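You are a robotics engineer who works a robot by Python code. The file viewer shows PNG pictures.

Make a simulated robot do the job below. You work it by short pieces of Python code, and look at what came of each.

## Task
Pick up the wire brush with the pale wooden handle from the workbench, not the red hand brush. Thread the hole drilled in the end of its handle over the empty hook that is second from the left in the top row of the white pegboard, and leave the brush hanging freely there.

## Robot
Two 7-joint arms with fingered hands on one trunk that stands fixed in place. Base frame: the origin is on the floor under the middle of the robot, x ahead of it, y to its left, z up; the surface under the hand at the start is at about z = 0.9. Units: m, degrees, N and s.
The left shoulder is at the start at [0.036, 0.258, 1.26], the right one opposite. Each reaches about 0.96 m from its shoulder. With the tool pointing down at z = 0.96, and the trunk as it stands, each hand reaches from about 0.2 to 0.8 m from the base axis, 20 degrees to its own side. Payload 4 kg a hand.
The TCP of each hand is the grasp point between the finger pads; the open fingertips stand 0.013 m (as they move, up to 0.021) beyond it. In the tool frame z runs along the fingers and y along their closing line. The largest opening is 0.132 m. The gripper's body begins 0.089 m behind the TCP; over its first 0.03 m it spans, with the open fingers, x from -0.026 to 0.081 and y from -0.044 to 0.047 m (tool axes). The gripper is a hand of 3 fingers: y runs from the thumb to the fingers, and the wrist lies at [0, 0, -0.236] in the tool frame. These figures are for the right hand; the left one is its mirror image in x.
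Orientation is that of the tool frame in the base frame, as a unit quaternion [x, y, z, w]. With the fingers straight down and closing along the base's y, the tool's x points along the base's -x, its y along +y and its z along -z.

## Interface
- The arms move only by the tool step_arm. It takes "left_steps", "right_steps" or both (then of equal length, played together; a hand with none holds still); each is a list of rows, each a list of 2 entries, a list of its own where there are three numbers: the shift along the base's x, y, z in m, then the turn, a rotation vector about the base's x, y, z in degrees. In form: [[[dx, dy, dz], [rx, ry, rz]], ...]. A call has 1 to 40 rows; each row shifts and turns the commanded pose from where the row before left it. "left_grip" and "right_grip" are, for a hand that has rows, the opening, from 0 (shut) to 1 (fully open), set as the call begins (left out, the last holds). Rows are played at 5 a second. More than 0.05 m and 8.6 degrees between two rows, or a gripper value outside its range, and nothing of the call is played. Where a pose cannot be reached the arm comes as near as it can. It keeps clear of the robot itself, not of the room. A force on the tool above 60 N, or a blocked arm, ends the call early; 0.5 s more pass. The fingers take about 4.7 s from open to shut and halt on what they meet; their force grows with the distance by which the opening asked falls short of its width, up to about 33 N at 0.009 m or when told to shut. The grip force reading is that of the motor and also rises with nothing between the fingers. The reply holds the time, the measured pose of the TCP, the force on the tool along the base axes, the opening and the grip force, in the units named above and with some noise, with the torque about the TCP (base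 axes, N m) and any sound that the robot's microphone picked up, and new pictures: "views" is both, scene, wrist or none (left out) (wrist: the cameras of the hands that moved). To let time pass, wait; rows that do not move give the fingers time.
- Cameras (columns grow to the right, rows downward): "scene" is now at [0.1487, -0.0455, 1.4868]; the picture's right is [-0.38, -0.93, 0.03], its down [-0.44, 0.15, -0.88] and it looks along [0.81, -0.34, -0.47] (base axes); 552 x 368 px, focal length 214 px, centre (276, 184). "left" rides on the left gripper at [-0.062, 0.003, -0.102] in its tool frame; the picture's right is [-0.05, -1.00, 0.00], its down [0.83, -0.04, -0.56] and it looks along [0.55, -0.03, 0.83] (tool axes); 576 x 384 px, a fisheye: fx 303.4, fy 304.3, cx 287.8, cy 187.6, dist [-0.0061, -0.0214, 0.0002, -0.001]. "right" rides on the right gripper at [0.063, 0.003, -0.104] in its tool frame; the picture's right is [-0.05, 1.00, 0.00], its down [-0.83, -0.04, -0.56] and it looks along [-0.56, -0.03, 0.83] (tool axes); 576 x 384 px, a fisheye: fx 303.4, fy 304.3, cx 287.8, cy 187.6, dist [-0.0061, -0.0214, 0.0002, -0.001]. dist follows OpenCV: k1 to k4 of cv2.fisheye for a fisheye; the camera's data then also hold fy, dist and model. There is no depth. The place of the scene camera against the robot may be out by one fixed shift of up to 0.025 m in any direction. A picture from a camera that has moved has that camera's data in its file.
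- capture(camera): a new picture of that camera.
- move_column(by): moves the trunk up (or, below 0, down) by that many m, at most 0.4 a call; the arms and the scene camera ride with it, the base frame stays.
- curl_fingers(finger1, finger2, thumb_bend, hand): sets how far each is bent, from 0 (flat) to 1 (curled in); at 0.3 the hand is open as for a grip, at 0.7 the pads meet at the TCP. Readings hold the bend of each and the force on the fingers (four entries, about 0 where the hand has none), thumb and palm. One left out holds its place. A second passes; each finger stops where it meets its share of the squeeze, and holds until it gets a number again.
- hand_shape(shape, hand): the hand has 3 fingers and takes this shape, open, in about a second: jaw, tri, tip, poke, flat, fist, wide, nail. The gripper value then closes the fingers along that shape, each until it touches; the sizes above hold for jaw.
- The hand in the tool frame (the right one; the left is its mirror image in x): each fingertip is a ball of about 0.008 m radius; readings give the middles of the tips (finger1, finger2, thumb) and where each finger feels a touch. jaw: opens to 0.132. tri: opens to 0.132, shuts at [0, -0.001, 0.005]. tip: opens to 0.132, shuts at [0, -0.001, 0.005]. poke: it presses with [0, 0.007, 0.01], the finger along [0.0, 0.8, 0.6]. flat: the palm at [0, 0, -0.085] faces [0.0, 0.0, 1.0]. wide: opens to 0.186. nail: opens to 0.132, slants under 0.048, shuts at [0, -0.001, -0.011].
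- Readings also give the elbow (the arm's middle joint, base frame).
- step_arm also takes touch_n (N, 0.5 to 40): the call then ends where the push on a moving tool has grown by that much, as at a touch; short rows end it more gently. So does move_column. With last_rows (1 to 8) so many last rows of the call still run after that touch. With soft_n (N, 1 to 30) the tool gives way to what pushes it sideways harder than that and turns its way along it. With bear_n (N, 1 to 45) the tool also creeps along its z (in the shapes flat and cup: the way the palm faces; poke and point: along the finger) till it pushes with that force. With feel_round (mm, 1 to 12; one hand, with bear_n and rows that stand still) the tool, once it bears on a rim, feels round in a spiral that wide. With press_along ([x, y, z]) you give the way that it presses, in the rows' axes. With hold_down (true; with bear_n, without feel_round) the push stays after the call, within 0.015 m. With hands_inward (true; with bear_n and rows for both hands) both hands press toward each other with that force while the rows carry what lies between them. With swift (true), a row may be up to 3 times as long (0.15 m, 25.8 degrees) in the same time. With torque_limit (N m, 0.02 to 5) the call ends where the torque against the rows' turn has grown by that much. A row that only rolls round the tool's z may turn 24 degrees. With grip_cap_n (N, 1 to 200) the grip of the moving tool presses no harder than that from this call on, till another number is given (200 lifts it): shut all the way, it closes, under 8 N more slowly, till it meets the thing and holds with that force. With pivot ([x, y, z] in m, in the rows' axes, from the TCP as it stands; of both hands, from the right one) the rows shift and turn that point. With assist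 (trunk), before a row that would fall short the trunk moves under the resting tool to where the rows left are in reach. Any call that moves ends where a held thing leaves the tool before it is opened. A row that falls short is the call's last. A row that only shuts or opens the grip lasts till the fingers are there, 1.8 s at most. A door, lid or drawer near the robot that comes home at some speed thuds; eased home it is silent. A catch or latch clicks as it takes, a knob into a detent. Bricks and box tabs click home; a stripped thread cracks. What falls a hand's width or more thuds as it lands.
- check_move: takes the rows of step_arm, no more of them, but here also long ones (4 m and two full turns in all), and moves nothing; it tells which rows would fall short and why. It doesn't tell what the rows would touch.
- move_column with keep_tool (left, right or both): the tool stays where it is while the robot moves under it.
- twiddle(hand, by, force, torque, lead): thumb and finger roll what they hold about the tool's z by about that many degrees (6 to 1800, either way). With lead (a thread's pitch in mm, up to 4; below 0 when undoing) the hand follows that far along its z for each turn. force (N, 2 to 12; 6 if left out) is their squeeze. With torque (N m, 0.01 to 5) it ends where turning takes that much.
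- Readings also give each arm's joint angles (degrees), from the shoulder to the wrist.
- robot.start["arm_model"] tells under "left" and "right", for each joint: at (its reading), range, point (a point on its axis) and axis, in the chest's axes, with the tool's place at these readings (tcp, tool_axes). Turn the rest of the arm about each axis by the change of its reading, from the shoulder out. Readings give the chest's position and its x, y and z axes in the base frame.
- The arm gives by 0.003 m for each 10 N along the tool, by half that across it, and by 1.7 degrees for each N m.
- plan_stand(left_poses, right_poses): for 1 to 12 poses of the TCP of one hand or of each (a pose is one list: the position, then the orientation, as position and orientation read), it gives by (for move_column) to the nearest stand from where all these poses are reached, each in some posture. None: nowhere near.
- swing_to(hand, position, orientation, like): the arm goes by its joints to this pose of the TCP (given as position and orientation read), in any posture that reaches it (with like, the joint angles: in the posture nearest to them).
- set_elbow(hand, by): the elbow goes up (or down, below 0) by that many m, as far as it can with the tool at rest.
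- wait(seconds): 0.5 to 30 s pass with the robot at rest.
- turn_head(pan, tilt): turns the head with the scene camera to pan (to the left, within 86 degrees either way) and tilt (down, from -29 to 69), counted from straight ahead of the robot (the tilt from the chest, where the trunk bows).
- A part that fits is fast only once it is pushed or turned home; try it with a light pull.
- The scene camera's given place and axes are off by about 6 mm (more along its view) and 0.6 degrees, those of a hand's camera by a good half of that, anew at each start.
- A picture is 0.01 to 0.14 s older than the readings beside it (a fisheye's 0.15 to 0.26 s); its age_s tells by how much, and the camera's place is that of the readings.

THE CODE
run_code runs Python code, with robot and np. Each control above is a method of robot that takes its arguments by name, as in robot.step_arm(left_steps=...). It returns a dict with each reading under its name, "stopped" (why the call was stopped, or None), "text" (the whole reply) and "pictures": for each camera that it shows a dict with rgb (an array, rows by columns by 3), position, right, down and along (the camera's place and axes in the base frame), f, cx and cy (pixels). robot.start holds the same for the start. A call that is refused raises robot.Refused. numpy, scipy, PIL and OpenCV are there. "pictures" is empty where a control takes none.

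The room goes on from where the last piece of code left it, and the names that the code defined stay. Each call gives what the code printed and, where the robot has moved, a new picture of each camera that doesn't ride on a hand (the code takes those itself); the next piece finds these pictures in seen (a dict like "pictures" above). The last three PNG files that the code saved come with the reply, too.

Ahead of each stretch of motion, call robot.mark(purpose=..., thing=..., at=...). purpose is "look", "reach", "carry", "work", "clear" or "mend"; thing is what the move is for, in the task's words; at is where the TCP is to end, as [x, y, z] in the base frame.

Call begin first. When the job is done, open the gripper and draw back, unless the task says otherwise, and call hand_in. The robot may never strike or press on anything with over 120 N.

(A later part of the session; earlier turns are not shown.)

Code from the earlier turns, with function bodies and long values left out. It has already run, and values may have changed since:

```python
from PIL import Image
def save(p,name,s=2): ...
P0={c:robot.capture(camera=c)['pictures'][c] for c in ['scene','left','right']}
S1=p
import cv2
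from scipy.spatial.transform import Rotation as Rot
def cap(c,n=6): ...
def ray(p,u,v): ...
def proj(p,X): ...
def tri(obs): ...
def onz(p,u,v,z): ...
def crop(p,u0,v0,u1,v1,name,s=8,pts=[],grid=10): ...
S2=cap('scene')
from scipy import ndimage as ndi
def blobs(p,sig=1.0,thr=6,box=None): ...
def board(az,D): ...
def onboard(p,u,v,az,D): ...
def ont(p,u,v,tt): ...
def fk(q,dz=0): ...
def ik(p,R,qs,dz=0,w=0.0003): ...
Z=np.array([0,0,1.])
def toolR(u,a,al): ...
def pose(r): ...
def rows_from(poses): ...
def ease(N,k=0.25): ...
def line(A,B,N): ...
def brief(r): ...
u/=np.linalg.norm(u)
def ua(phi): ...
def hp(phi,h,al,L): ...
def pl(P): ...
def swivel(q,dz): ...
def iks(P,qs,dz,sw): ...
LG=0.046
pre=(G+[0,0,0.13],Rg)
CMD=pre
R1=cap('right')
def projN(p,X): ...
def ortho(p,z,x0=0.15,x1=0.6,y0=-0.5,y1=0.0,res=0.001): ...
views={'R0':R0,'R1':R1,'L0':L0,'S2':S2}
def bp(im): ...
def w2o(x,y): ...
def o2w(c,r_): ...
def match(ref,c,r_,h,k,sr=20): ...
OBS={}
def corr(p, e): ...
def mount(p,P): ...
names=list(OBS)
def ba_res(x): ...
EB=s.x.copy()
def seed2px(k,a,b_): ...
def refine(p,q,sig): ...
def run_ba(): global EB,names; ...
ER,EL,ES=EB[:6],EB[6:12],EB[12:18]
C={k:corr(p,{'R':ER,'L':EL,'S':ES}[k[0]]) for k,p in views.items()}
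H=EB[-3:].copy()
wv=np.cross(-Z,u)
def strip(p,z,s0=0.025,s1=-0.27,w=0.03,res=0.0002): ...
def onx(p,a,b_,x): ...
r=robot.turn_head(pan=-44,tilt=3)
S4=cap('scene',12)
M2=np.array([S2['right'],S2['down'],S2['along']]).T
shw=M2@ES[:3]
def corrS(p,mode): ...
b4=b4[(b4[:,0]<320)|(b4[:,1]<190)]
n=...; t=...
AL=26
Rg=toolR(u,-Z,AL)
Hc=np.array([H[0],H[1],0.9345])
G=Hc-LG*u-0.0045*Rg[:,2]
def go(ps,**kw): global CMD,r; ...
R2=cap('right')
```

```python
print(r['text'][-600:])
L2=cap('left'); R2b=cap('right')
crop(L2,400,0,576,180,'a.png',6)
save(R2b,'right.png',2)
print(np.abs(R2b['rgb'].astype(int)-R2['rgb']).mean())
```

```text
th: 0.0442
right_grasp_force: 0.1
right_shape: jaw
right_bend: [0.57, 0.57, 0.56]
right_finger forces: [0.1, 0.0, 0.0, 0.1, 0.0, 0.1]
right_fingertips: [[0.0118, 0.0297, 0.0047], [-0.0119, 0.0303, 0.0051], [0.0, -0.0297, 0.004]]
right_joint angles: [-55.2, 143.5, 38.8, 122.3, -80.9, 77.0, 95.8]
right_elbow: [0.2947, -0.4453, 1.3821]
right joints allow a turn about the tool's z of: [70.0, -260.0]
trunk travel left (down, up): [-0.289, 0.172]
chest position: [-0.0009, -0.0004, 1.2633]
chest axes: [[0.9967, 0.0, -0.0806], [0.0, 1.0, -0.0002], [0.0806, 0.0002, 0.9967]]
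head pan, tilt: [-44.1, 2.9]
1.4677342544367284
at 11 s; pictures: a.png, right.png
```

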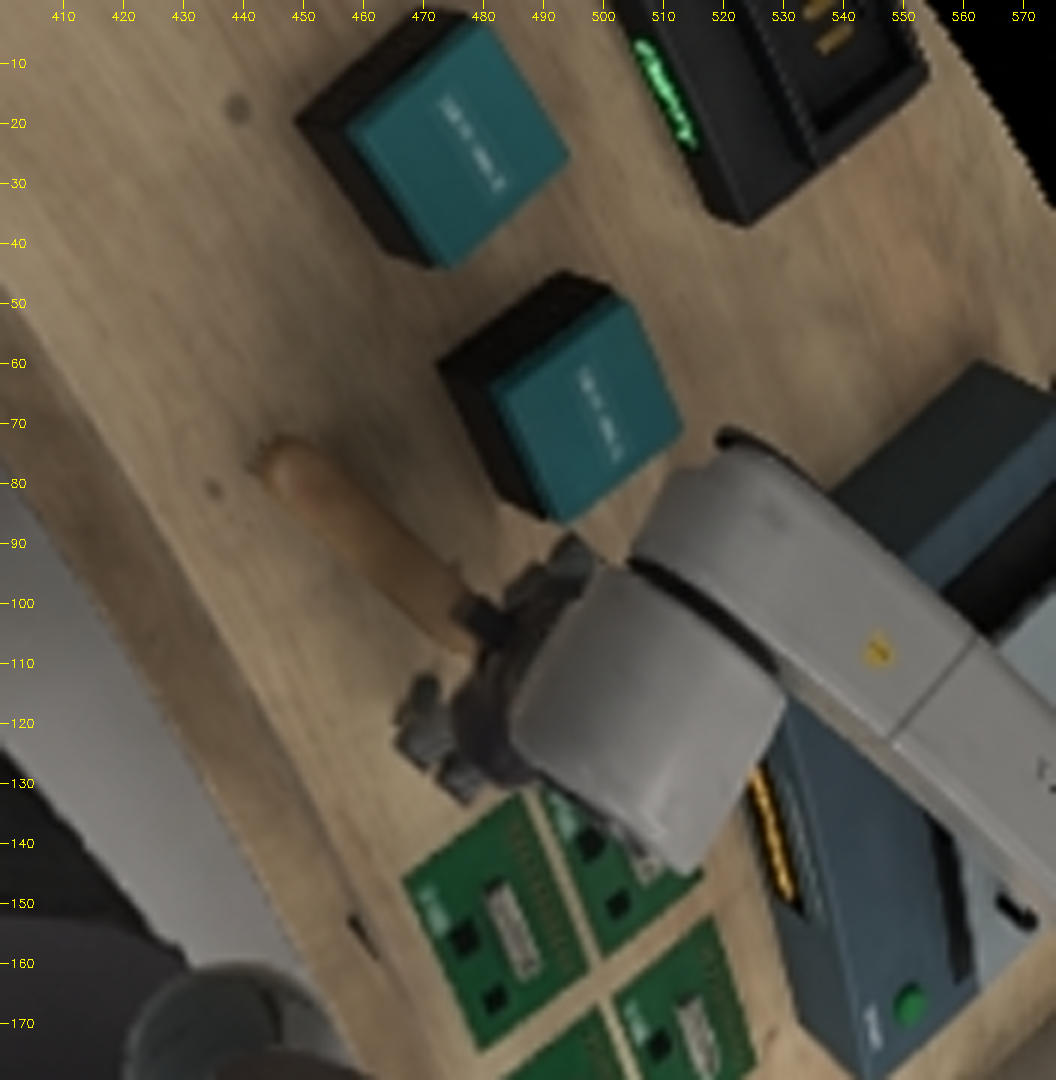

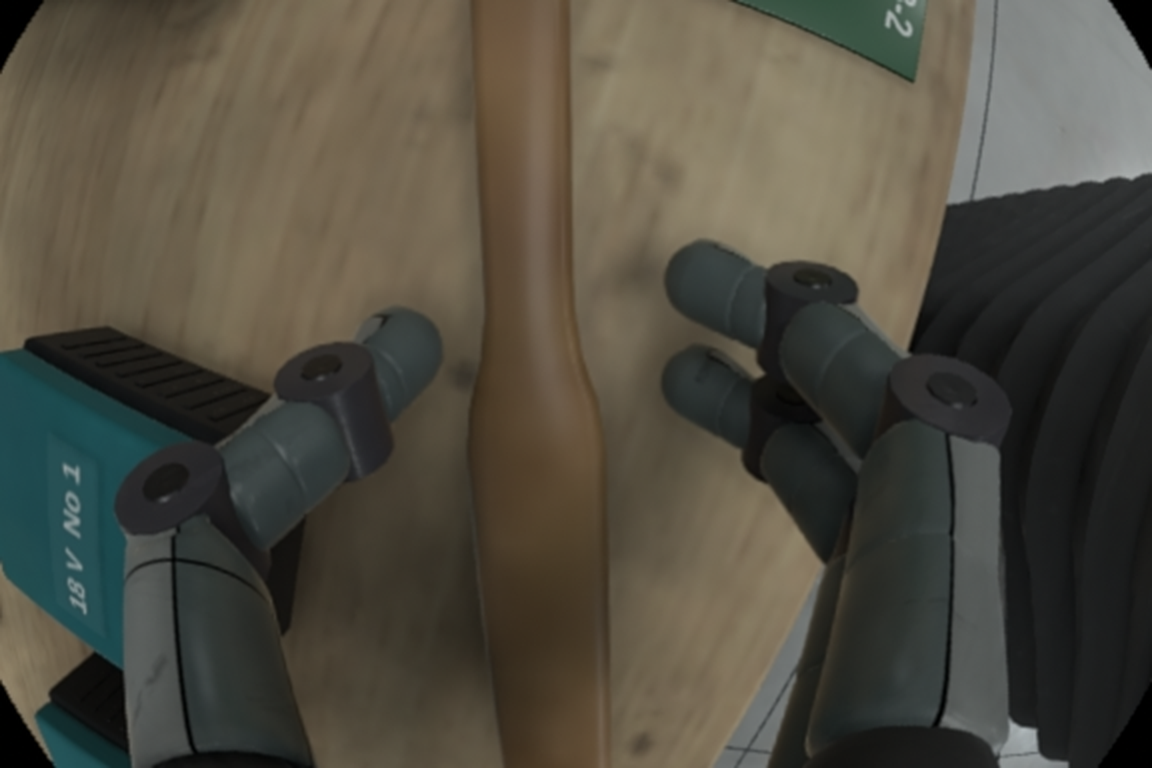

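```python
H_old=H.copy()
sh=0.067*u-0.0035*wv
G2=G+sh
print(robot.check_move(right_steps=rows_from([CMD,(G2,Rg)]))['text'])
robot.mark(purpose="reach",thing="wire brush with the pale wooden handle",at=G2.round(4).tolist())
go(line(CMD,(G2,Rg),5))
R3=cap('right'); R3['pose']=pose(r); C['R3']=corr(R3,ER)
save(R3,'right.png',2)
H=H_old+sh
Image.fromarray(np.vstack([strip(C[k],0.9345) for k in ['R2','R3']])).save('a.png')
crop(R3,220,0,320,100,'b.png',9)
```

```text
every row is in reach
right fingertips at the last pose, as now bent (base frame): [[0.253, -0.309, 0.94], [0.262, -0.29, 0.93], [0.312, -0.324, 0.936]]
stopped None {'clock': 12.0, 'right_position': [0.2849, -0.3104, 0.9373], 'right_orientation': [-0.527, 0.82, -0.121, -0.187], 'right_wrist_force': [-0.2, 0.0, 0.1], 'right_wrist_torque': [0.05, -0.01, 0.02], 'right_grip_width': 0.0442, 'right_grasp_force': 0.1, 'right_shape': 'jaw', 'right_bend': [0.57, 0.57, 0.56], 'right_finger forces': [0.0, 0.0, 0.1, 0.0, 0.0, 0.0], 'right_fingertips': [[0.0118, 0.0297, 0.0047], [-0.0119, 0.0303, 0.0051], [-0.0001, -0.0312, 0.0041]], 'right_joint angles': [-48.6, 131.6, 30.1, 129.0, -88.2, 78.0, 91.7], 'right_elbow': [0.2421, -0.5008, 1.3816], 'chest position': [-0.001, -0.0012, 1.263]}
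err mm [-2.9  0.1 -1.2] deg [ 0.2  -0.18  0.07]
at 12 s; pictures: scene, right.png, a.png, b.png
```

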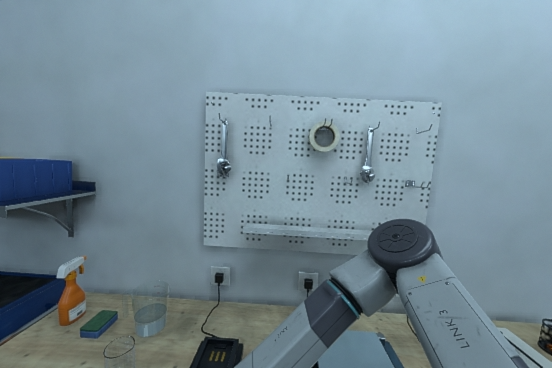

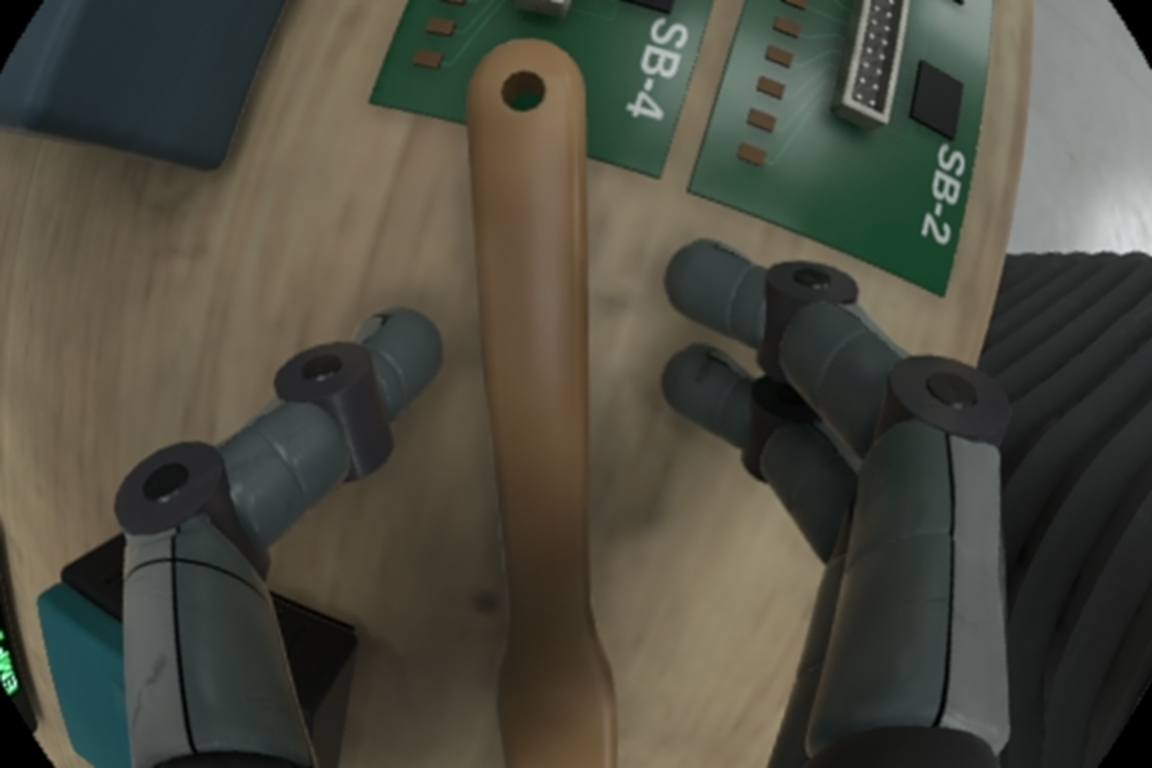

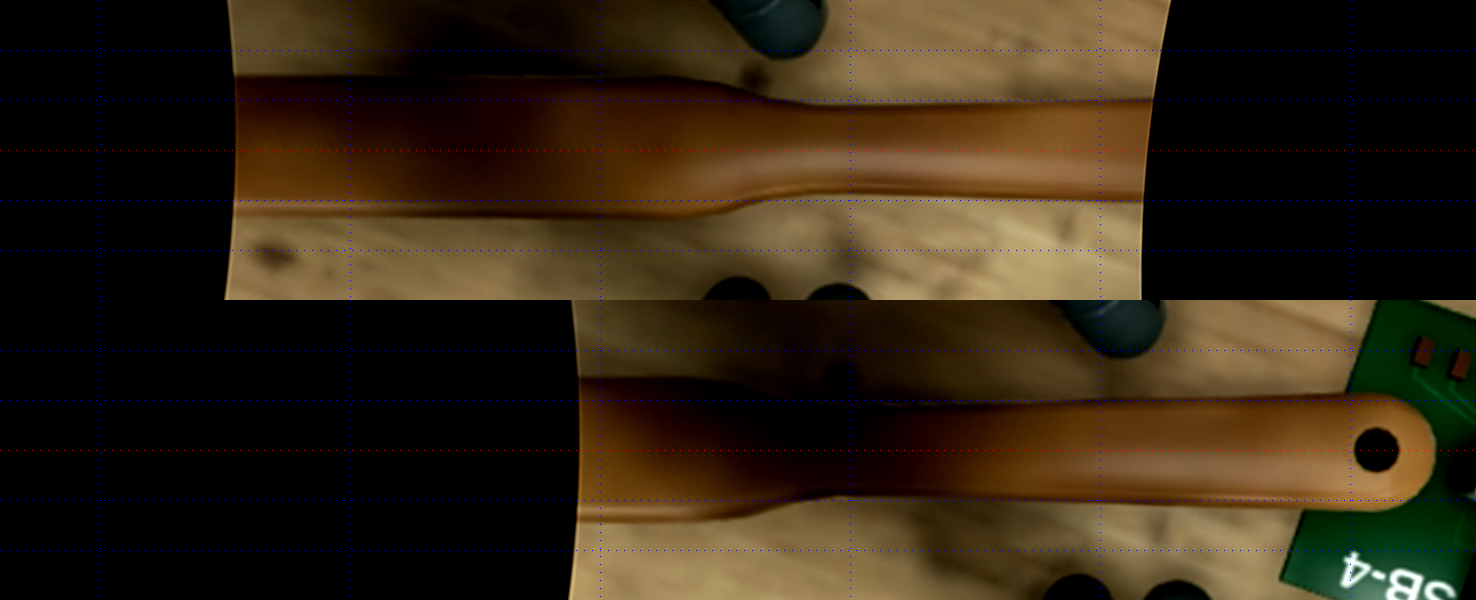

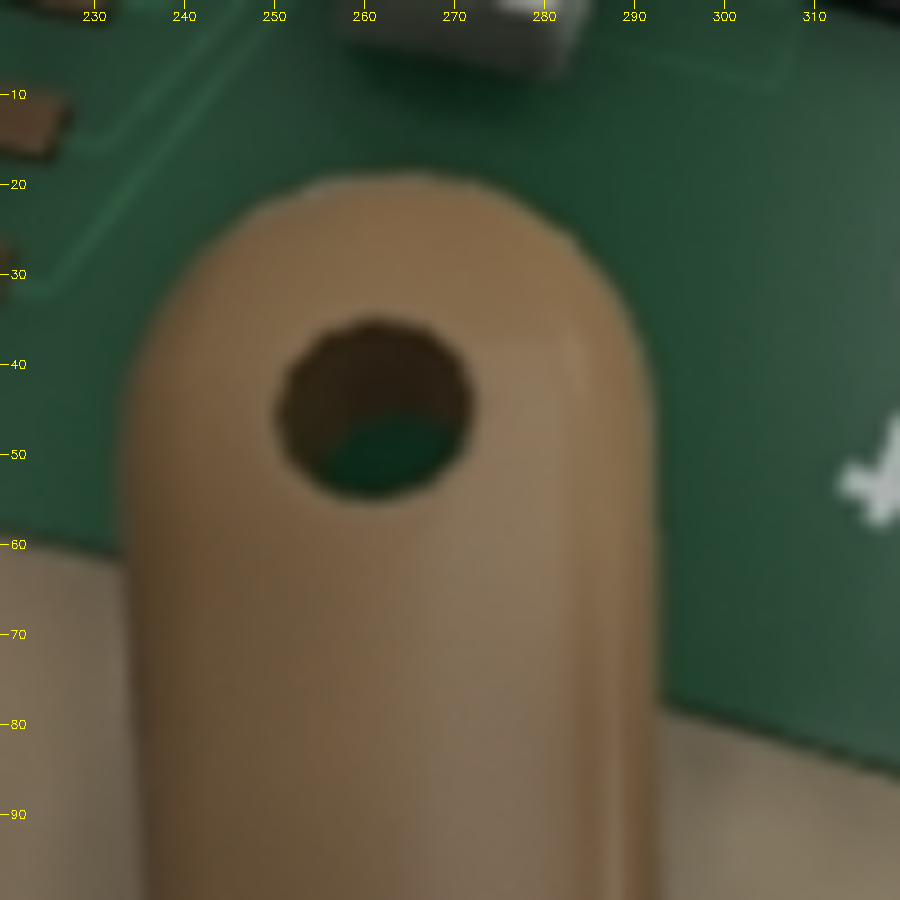

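```python
def edges(p,z,s,half=0.004):
    ws=np.arange(-0.02,0.02,0.00005); ss=np.linspace(s-half,s+half,15)
    X=np.array([Hs[0],Hs[1],z])+ss[None,:,None]*u+ws[:,None,None]*wv
    uv=projN(p,X); im=p['rgb'].astype(float); g=im[...,2]
    pr=ndi.map_coordinates(g,[uv[...,1],uv[...,0]],order=3).mean(1); gr=np.gradient(pr)
    a=np.where((ws>-0.0165)&(ws<-0.008))[0]; b_=np.where((ws>0.0075)&(ws<0.0145))[0]
    return ws[a[gr[a].argmin()]],ws[b_[gr[b_].argmax()]]
for k,Hs,off in [('R1',H_old,0),('R3',H,0.003)]:
    print(k,[(round((e[1]-e[0])*1000,2),round((e[1]+e[0])*500,1)) for e in [edges(C[k],0.9345,s+off) for s in [-0.02,-0.03,-0.04,-0.05,-0.06,-0.07]]])
# bench check with PCB corners
for nm,q in {'p1':(184.5,51),'p2':(330,88.8),'p3':(472.5,148.3)}.items():
    X=EB[19+3*names.index(nm):22+3*names.index(nm)]
    print(nm,X,onz(C['R3'],*q,X[2]),tri([(C['R3'],*q),(C['R1'],*{'p1':(219.8,28.7),'p2':(309.3,50.5),'p3':(404.5,86.8)}[nm])]))
print('p3 R2R3',tri([(C['R3'],472.5,148.3),(C['R2'],457,41)]))
print('k2',tri([(C['R3'],*refine(R3,(242.5,300),4)),(C['R2'],*refine(R2,(231.5,186.5),4)),(C['R1'],*OBS['k2']['R1'])]))
for q in [(261.7,34.7),(261,55.3),(250.2,45.5),(272.3,44.5),(264,45.3)]:
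    o,d=ray(C['R3'],*q); print(q,(onz(C['R3'],*q,0.9405)-H)@u,(onz(C['R3'],*q,0.9405)-H)@wv,d@u/-d[2],d@wv/-d[2],o[2])
```

```text
R1 [(np.float64(23.05), np.float64(-0.1)), (np.float64(22.35), np.float64(-0.2)), (np.float64(21.85), np.float64(-0.4)), (np.float64(21.4), np.float64(-0.5)), (np.float64(20.55), np.float64(-0.5)), (np.float64(19.9), np.float64(-0.5))]
R3 [(np.float64(22.6), np.float64(0.4)), (np.float64(22.15), np.float64(0.3)), (np.float64(21.65), np.float64(0.2)), (np.float64(21.05), np.float64(0.2)), (np.float64(20.4), np.float64(0.2)), (np.float64(19.45), np.float64(0.3))]
p1 [ 0.3015 -0.3879  0.9021] [ 0.3006 -0.3889  0.9021] (array([ 0.3025, -0.3926,  0.8921]), [np.float64(0.0009), np.float64(0.0009)])
p2 [ 0.245  -0.3317  0.9021] [ 0.2437 -0.3339  0.9021] (array([ 0.241 , -0.3357,  0.8858]), [np.float64(0.0005), np.float64(0.0005)])
p3 [ 0.1842 -0.2731  0.9022] [ 0.1822 -0.2723  0.9022] (array([ 0.1806, -0.2704,  0.8973]), [np.float64(0.0014), np.float64(0.0014)])
p3 R2R3 (array([ 0.177 , -0.2696,  0.8906]), [np.float64(0.0017), np.float64(0.0017)])
k2 (array([ 0.3408, -0.2502,  0.894 ]), [np.float64(0.0005), np.float64(0.0004), np.float64(0.0004)])
(261.7, 34.7) 0.007504924388936679 0.0007927760213591178 0.3829436489513339 -0.09121033316488503 1.0524007451118633
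(261, 55.3) -0.0010418365420225035 0.00030450737022055975 0.30656559693376007 -0.09557374156444892 1.0524007451118633
(250.2, 45.5) 0.0033274771504392493 -0.0037052839895725634 0.34561192936071466 -0.13140720590630495 1.0524007451118633
(272.3, 44.5) 0.0030872965523836573 0.004700490694979129 0.34346555761121916 -0.056289076208877964 1.0524007451118633
(264, 45.3) 0.0029759411545247083 0.0015524291301187356 0.34247043110202907 -0.08442170000609542 1.0524007451118633
at 12 s; pictures: none, as the robot has not moved
```

```python
R3b=cap('right',8)
for k,p in [('R1',R1),('R2',R2),('R2b',R2b),('R3',R3),('R3b',R3b)]:
    print(k,p['position'],p['along'],p['age_s'],mount(p,p['pose'])['position'] if 'pose' in p else '')
g=lambda p:p['rgb'].astype(np.float32).mean(2)
print(cv2.phaseCorrelate(g(R3)[:120,150:500],g(R3b)[:120,150:500]),cv2.phaseCorrelate(g(R2)[:120,150:500],g(R2b)[:120,150:500]))
views.update(R2=R2b,R3=R3b); C['R2']=corr(R2b,ER);C['R3']=corr(R3b,ER)
EXT=dict(x0=0.13,x1=0.43,y0=-0.46,y1=-0.08)
ims=[ortho(C[k],0.9,res=0.0005,**EXT)[0] for k in ['R1','R2','R3','R0']]
ims=[np.clip((im.astype(float)-30)*1.8,0,255).astype(np.uint8) for im in ims]
for im in ims: im[::100,::4]=(0,0,255); im[::4,::100]=(0,0,255)
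Image.fromarray(np.vstack([np.hstack(ims[:2]),np.hstack(ims[2:])])).save('a.png')
```

```text
R1 [ 0.2958 -0.2728  1.1574] [ 0.0883  0.1247 -0.9883] 0.247 [ 0.0639  0.0026 -0.1041]
R2 [ 0.3046 -0.2573  1.0603] [ 0.0841  0.1109 -0.9902] 0.255 [ 0.0628  0.0017 -0.1032]
R2b [ 0.3046 -0.2573  1.0603] [ 0.0841  0.1109 -0.9902] 0.255 
R3 [ 0.2768 -0.3192  1.0591] [ 0.0843  0.1118 -0.9902] 0.251 [ 0.0631  0.0036 -0.1048]
R3b [ 0.2768 -0.3192  1.0591] [ 0.0843  0.1118 -0.9902] 0.251 
((-0.0005600074640597086, -0.008784747692978101), 0.9947863698888708) ((0.008586263856273035, 0.013933692537897002), 0.9910826377515439)
at 12 s; pictures: a.png
```

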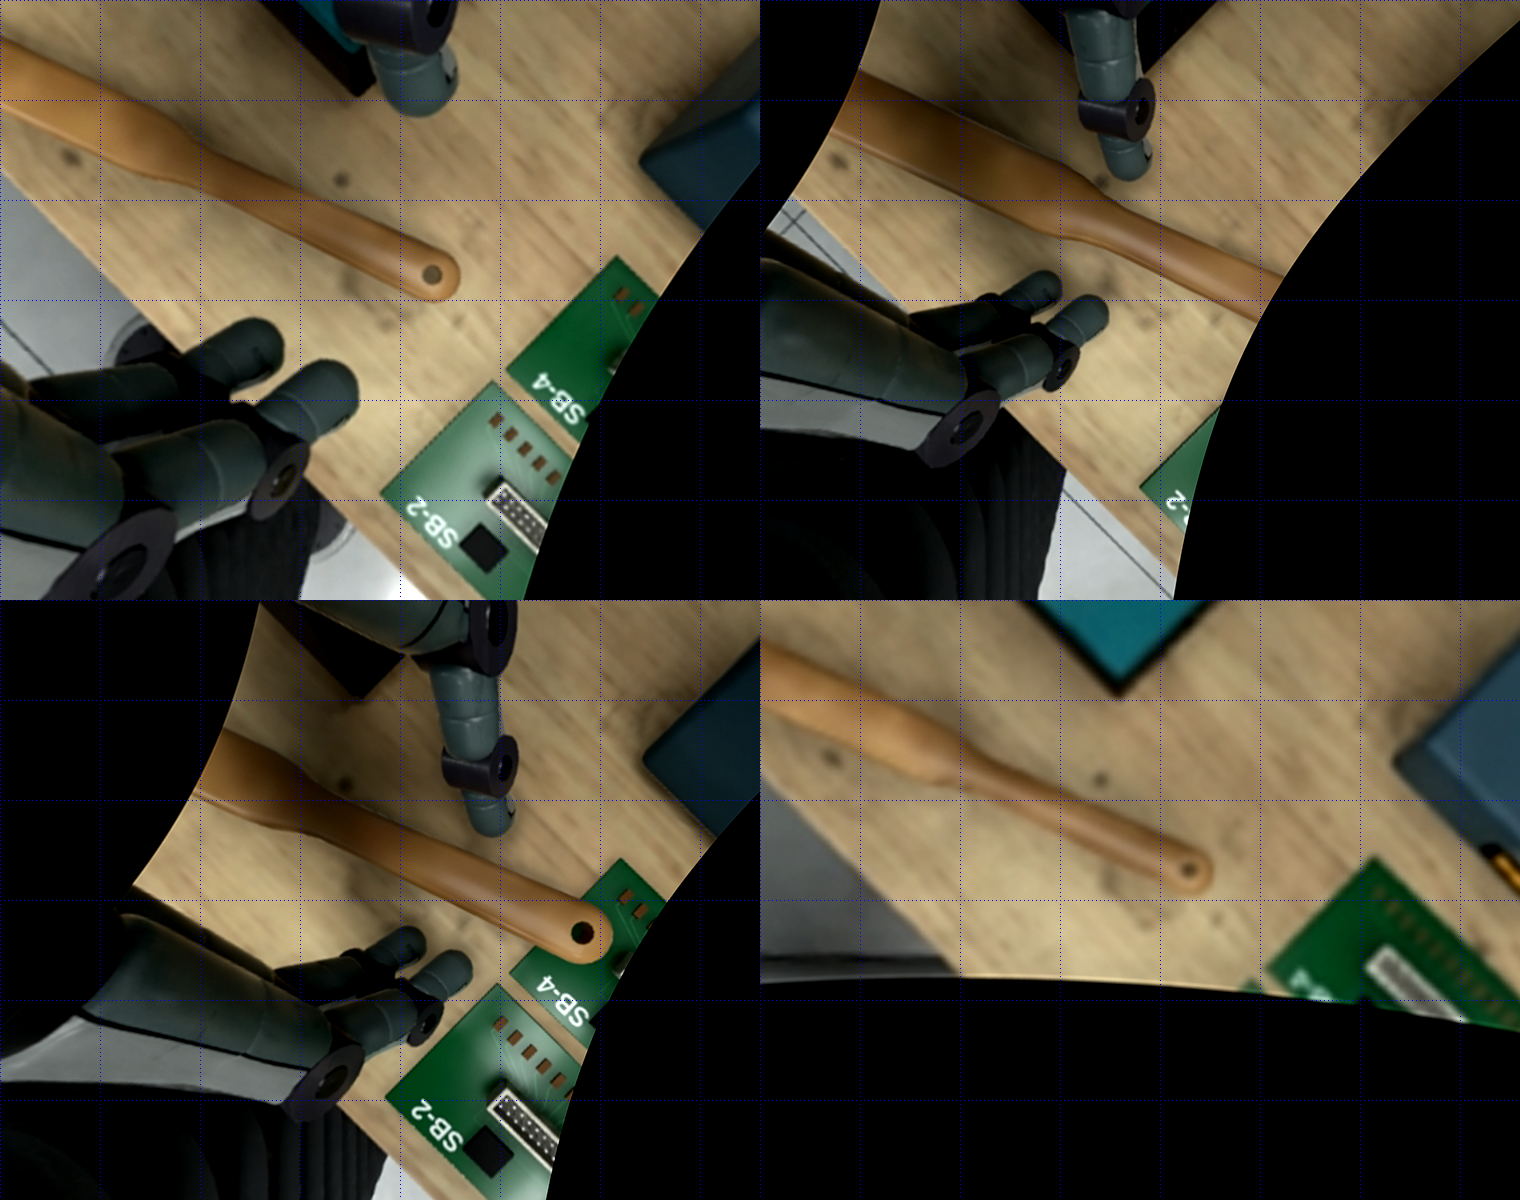

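```python
G3=G2-0.002*wv
robot.mark(purpose="reach",thing="wire brush with the pale wooden handle",at=G3.round(4).tolist())
go([CMD]+[(G3,Rg)]*8,right_grip=0.0)
print(r['text'][r['text'].find('right_position'):])
R4=cap('right'); R4['pose']=pose(r)
save(R4,'right.png',2)
crop(R4,220,0,320,100,'b.png',9)
```

```text
stopped None {'clock': 14.1, 'left_mean force': [0.14, 0.25, -0.17], 'right_position': [0.2863, -0.3124, 0.939], 'right_orientation': [-0.528, 0.819, -0.123, -0.188], 'right_wrist_force': [-0.7, -0.5, -0.1], 'right_mean force': [0.07, -0.03, 0.09], 'right_wrist_torque': [-0.04, 0.04, 0.01], 'right_grip_width': 0.0191, 'right_grasp_force': 33.2, 'right_shape': 'jaw', 'right_bend': [0.67, 0.66, 0.64], 'right_finger forces': [12.0, 16.4, 0.0, 0.1, 29.4, 0.1], 'right_fingertips': [[0.0119, 0.0124, 0.0039], [-0.0121, 0.0163, 0.0042], [0.0002, -0.0162, 0.0019]], 'right_touch': [[0.0105, 0.0094, 0.0064], [-0.0108, 0.0104, 0.003], [-0.0001, -0.0103, 0.0033]], 'right_joint angles': [-48.6, 131.6, 30.1, 128.6, -88.1, 78.1, 91.3], 'right_elbow': [0.2418, -0.5018, 1.3815], 'chest position': [-0.0008, -0.001, 1.263]}
err mm [-3.3 -1.   0.5] deg [-0.04 -0.17  0.25]
right_position: [0.2863, -0.3124, 0.939]
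right_orientation: [-0.528, 0.819, -0.123, -0.188]
right_wrist_force: [-0.7, -0.5, -0.1]
right_mean force: [0.07, -0.03, 0.09]
right_wrist_torque: [-0.04, 0.04, 0.01]
right_grip_width: 0.0191
right_grasp_force: 33.2
right_shape: jaw
right_bend: [0.67, 0.66, 0.64]
right_finger forces: [12.0, 16.4, 0.0, 0.1, 29.4, 0.1]
right_fingertips: [[0.0119, 0.0124, 0.0039], [-0.0121, 0.0163, 0.0042], [0.0002, -0.0162, 0.0019]]
right_touch: [[0.0105, 0.0094, 0.0064], [-0.0108, 0.0104, 0.003], [-0.0001, -0.0103, 0.0033]]
right_joint angles: [-48.6, 131.6, 30.1, 128.6, -88.1, 78.1, 91.3]
right_elbow: [0.2418, -0.5018, 1.3815]
right joints allow a turn about the tool's z of: [80.0, -260.0]
trunk travel left (down, up): [-0.289, 0.172]
chest position: [-0.0008, -0.001, 1.263]
chest axes: [[0.9967, 0.0, -0.0807], [0.0, 1.0, 0.0001], [0.0807, -0.0001, 0.9967]]
head pan, tilt: [-44.1, 2.9]
at 14 s; pictures: scene, right.png, b.png
```

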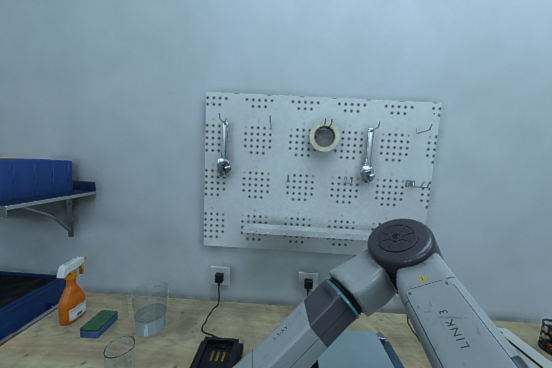

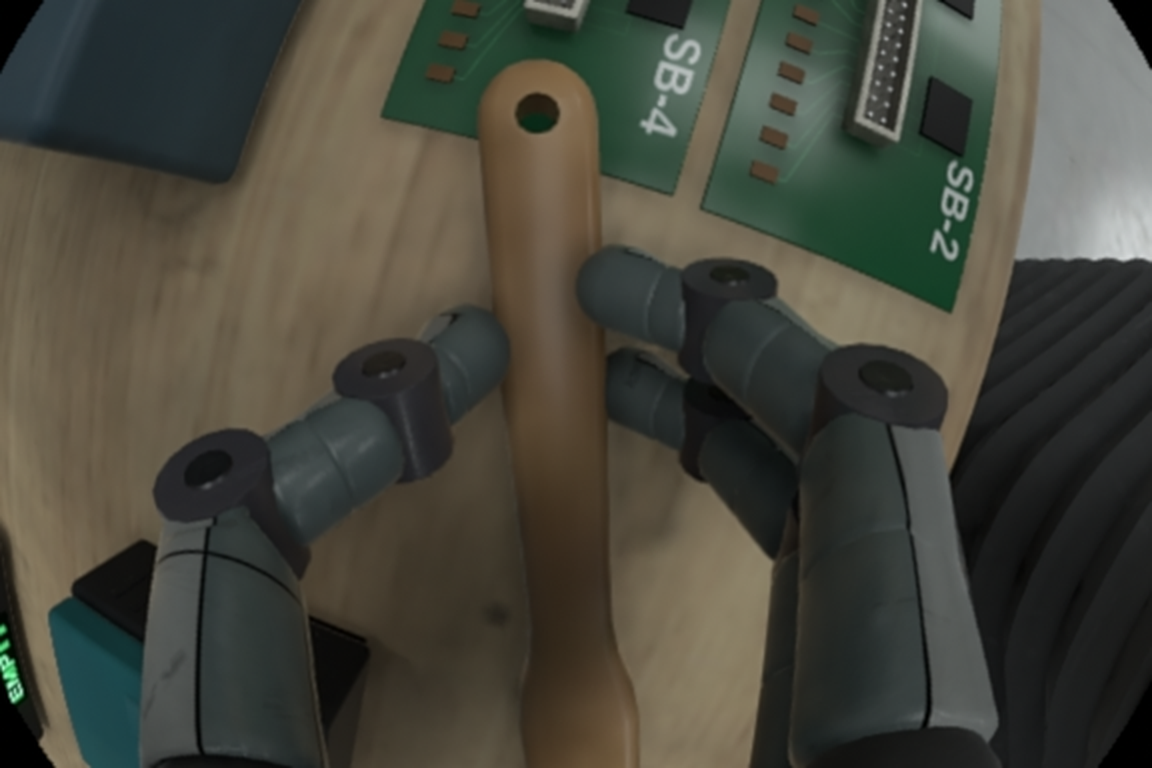

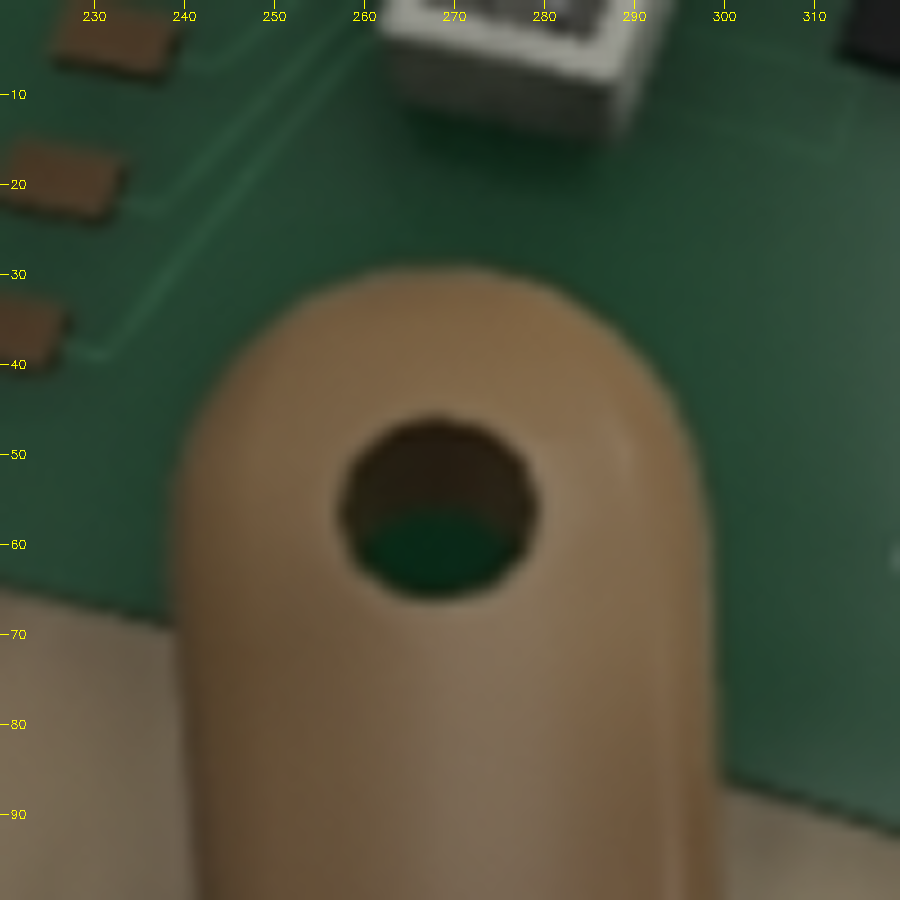

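```python
r=robot.wait(seconds=1.0); brief(r); F0=np.array(r['right_mean force'])
R5=cap('right'); R5['pose']=pose(r)
def shift(a,b_,box,sr=12):
    u0,v0,u1,v1=box; T=g(a)[v0:v1,u0:u1]; I=np.pad(g(b_),sr,mode='edge')[v0:v1+2*sr,u0:u1+2*sr]
    M=cv2.matchTemplate(I,T,cv2.TM_CCOEFF_NORMED); i,j=np.unravel_index(M[1:-1,1:-1].argmax(),M[1:-1,1:-1].shape);i+=1;j+=1
    dj=(M[i,j-1]-M[i,j+1])/2/(M[i,j-1]-2*M[i,j]+M[i,j+1]); di=(M[i-1,j]-M[i+1,j])/2/(M[i-1,j]-2*M[i,j]+M[i+1,j])
    return np.round([j+dj-sr,i+di-sr,M[i,j]],2)
for nm,box in dict(hole=(252,40,285,72),f1=(345,128,385,160),f2=(340,195,365,235),th=(170,170,220,205),pcb=(315,15,355,75)).items(): print(nm,shift(R4,R5,box))
crop(R5,200,100,400,240,'a.png',6,grid=20)
```

```text
stopped None {'clock': 15.1, 'left_mean force': [0.05, 0.12, -0.16], 'right_position': [0.2863, -0.3124, 0.939], 'right_orientation': [-0.528, 0.819, -0.123, -0.188], 'right_wrist_force': [0.0, -0.1, 0.9], 'right_mean force': [0.13, -0.28, -0.06], 'right_wrist_torque': [-0.03, 0.05, 0.0], 'right_grip_width': 0.0191, 'right_grasp_force': 32.9, 'right_shape': 'jaw', 'right_bend': [0.67, 0.66, 0.64], 'right_finger forces': [11.8, 16.2, 0.0, 0.0, 29.1, 0.0], 'right_fingertips': [[0.0119, 0.0124, 0.0039], [-0.0121, 0.0163, 0.0042], [0.0002, -0.0162, 0.0019]], 'right_touch': [[0.0098, 0.0084, 0.0074], [-0.0111, 0.0114, 0.0046], [0.0001, -0.01, 0.0024]], 'right_joint angles': [-48.6, 131.6, 30.1, 128.6, -88.1, 78.1, 91.3], 'right_elbow': [0.2418, -0.5018, 1.3815], 'chest position': [-0.0008, -0.001, 1.263]}
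hole [0.98 0.01 1.  ]
f1 [ 0.48 -0.25  0.99]
f2 [ 0.3  -0.44  0.98]
th [1.08 0.03 1.  ]
pcb [0.03 0.07 1.  ]
at 15 s; pictures: scene, a.png
```

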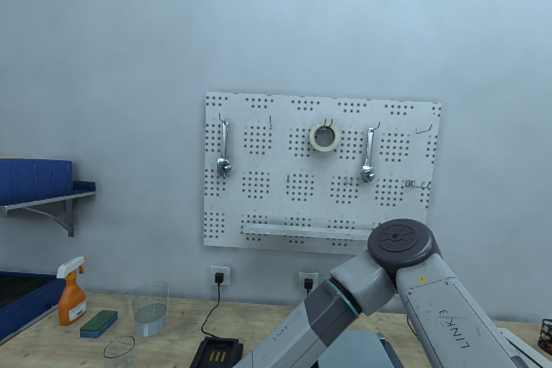

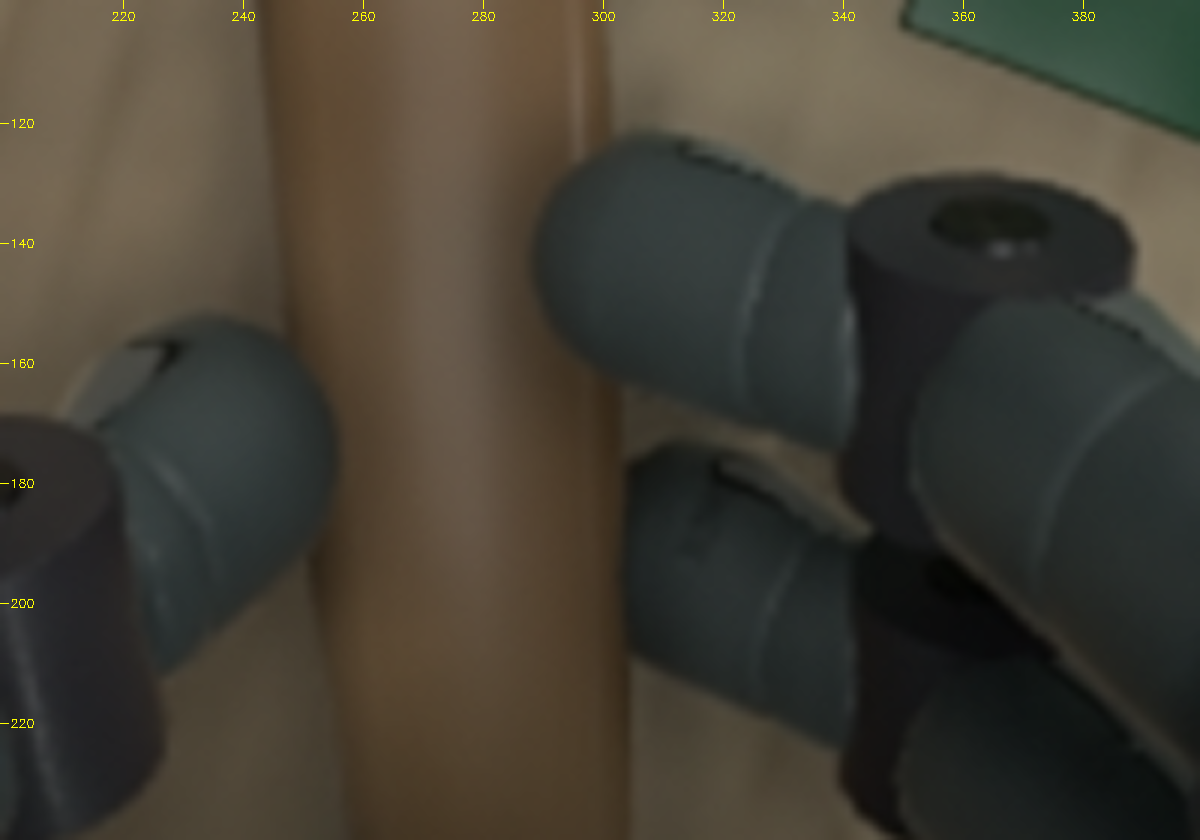

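```python
tip=n*0.928+t*(-0.101)+Z*1.686
robot.mark(purpose="carry",thing="wire brush with the pale wooden handle",at=hp(55,tip,AL,LG)[0].round(3).tolist())
Pl=(G3+[0,0,0.05],Rg)
go(line(CMD,Pl,5)+[Pl]*2)
R6=cap('right'); R6['pose']=pose(r)
for nm,box in dict(hole=(252,40,285,72),f1=(345,128,385,160),f2=(340,195,365,235),th=(170,170,220,205)).items(): print(nm,shift(R5,R6,box))
save(R6,'right.png',2)
crop(R6,220,0,320,100,'b.png',9)
```

```text
stopped None {'clock': 16.7, 'left_mean force': [-0.06, -0.04, -0.07], 'right_position': [0.2891, -0.3109, 0.9893], 'right_orientation': [-0.527, 0.82, -0.123, -0.189], 'right_wrist_force': [0.5, 0.1, -2.1], 'right_mean force': [0.1, -0.04, -1.05], 'right_wrist_torque': [-0.12, 0.09, 0.01], 'right_grip_width': 0.0189, 'right_grasp_force': 33.4, 'right_shape': 'jaw', 'right_bend': [0.67, 0.65, 0.64], 'right_finger forces': [13.3, 15.4, 0.1, 0.0, 28.5, 0.0], 'right_fingertips': [[0.0119, 0.0124, 0.0039], [-0.0121, 0.0163, 0.0042], [0.0002, -0.0162, 0.0019]], 'right_touch': [[0.0105, 0.0097, 0.0074], [-0.0107, 0.0109, 0.0055], [-0.0001, -0.0094, 0.0021]], 'right_joint angles': [-41.2, 128.1, 31.6, 130.8, -83.4, 84.4, 88.0], 'right_elbow': [0.214, -0.5153, 1.3962], 'chest position': [-0.0007, -0.001, 1.2629]}
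err mm [-0.5  0.5  0.8] deg [-0.11 -0.11  0.08]
hole [-0.45 -0.74  0.98]
f1 [ 0.16 -0.02  0.94]
f2 [ 0.1  -0.48  0.97]
th [-0.03 -0.21  0.95]
at 17 s; pictures: scene, right.png, b.png
```

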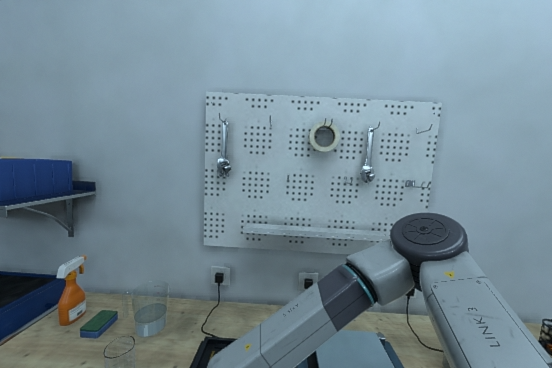

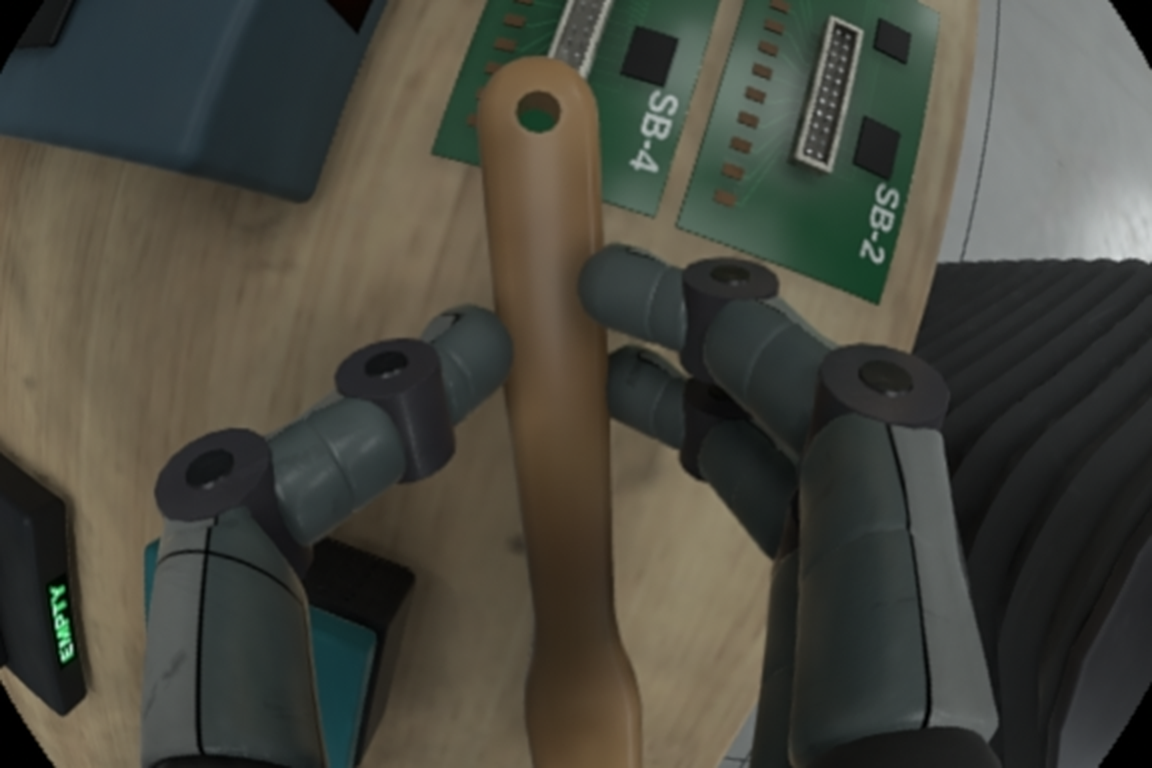

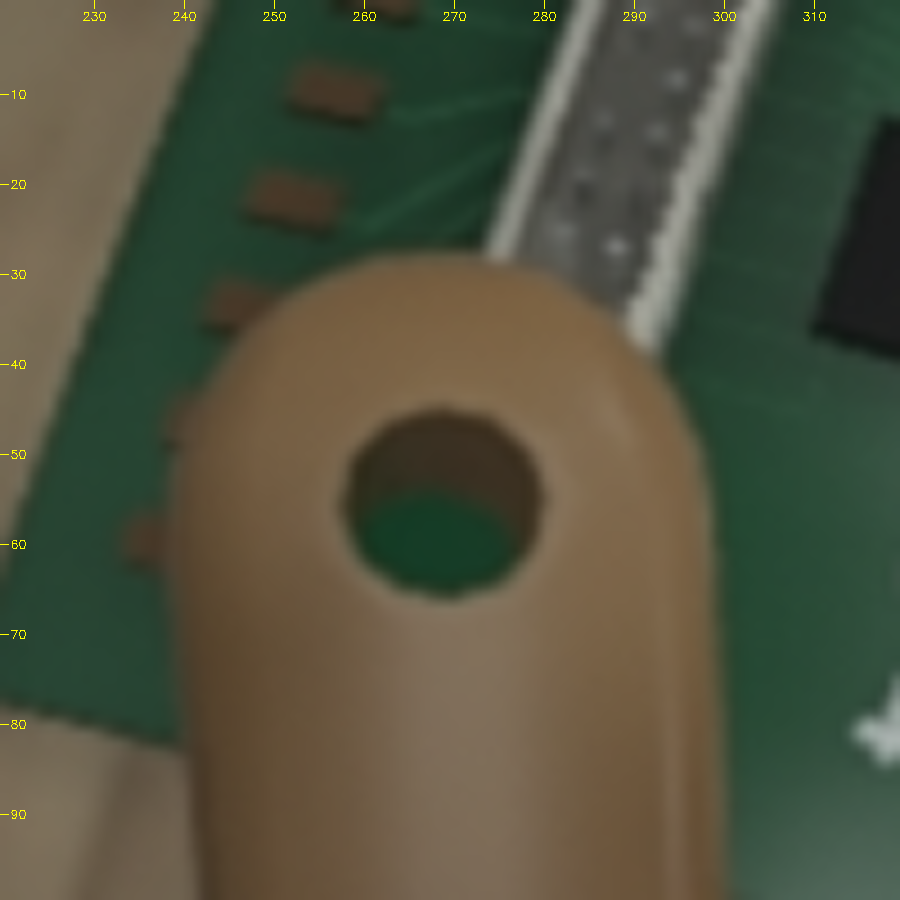

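```python
r=robot.move_column(by=0.165); brief(r); print(r['chest axes'],r['left_position'],r['trunk travel left (down, up)'])
R7=cap('right'); R7['pose']=pose(r)
for nm,box in dict(hole=(252,40,285,72),f1=(345,128,385,160),f2=(340,195,365,235),th=(170,170,220,205)).items(): print(nm,shift(R6,R7,box))
save(R7,'right.png',2)
crop(R7,220,0,320,100,'b.png',9)
S5=cap('scene',10)
```

```text
stopped None {'clock': 19.2, 'right_position': [0.2867, -0.3111, 1.1522], 'right_orientation': [-0.527, 0.82, -0.123, -0.188], 'right_wrist_force': [-0.2, 0.1, -0.8], 'right_wrist_torque': [-0.1, 0.05, 0.02], 'right_grip_width': 0.0188, 'right_grasp_force': 32.9, 'right_shape': 'jaw', 'right_bend': [0.67, 0.65, 0.64], 'right_finger forces': [12.7, 15.7, 0.0, 0.0, 28.2, 0.1], 'right_fingertips': [[0.0117, 0.0143, 0.004], [-0.0121, 0.0163, 0.0042], [0.0002, -0.0162, 0.0019]], 'right_touch': [[0.0096, 0.0109, 0.0072], [-0.0109, 0.0114, 0.0052], [0.0005, -0.0093, 0.0029]], 'right_joint angles': [-37.3, 144.9, 18.2, 126.7, -72.7, 68.1, 82.0], 'right_elbow': [0.2053, -0.4443, 1.636], 'chest position': [-0.0269, 0.0007, 1.4292]}
[[1.0, 0.0, -0.0027], [0.0, 1.0, -0.0003], [0.0027, 0.0003, 1.0]] [0.4073, 0.2592, 1.6457] [-0.454, 0.007]
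hole [ 0.45 -0.04  0.95]
f1 [-0.1  -0.15  0.85]
f2 [-0.15  0.14  0.97]
th [0.06 0.18 0.95]
at 19 s; pictures: scene, right.png, b.png
```

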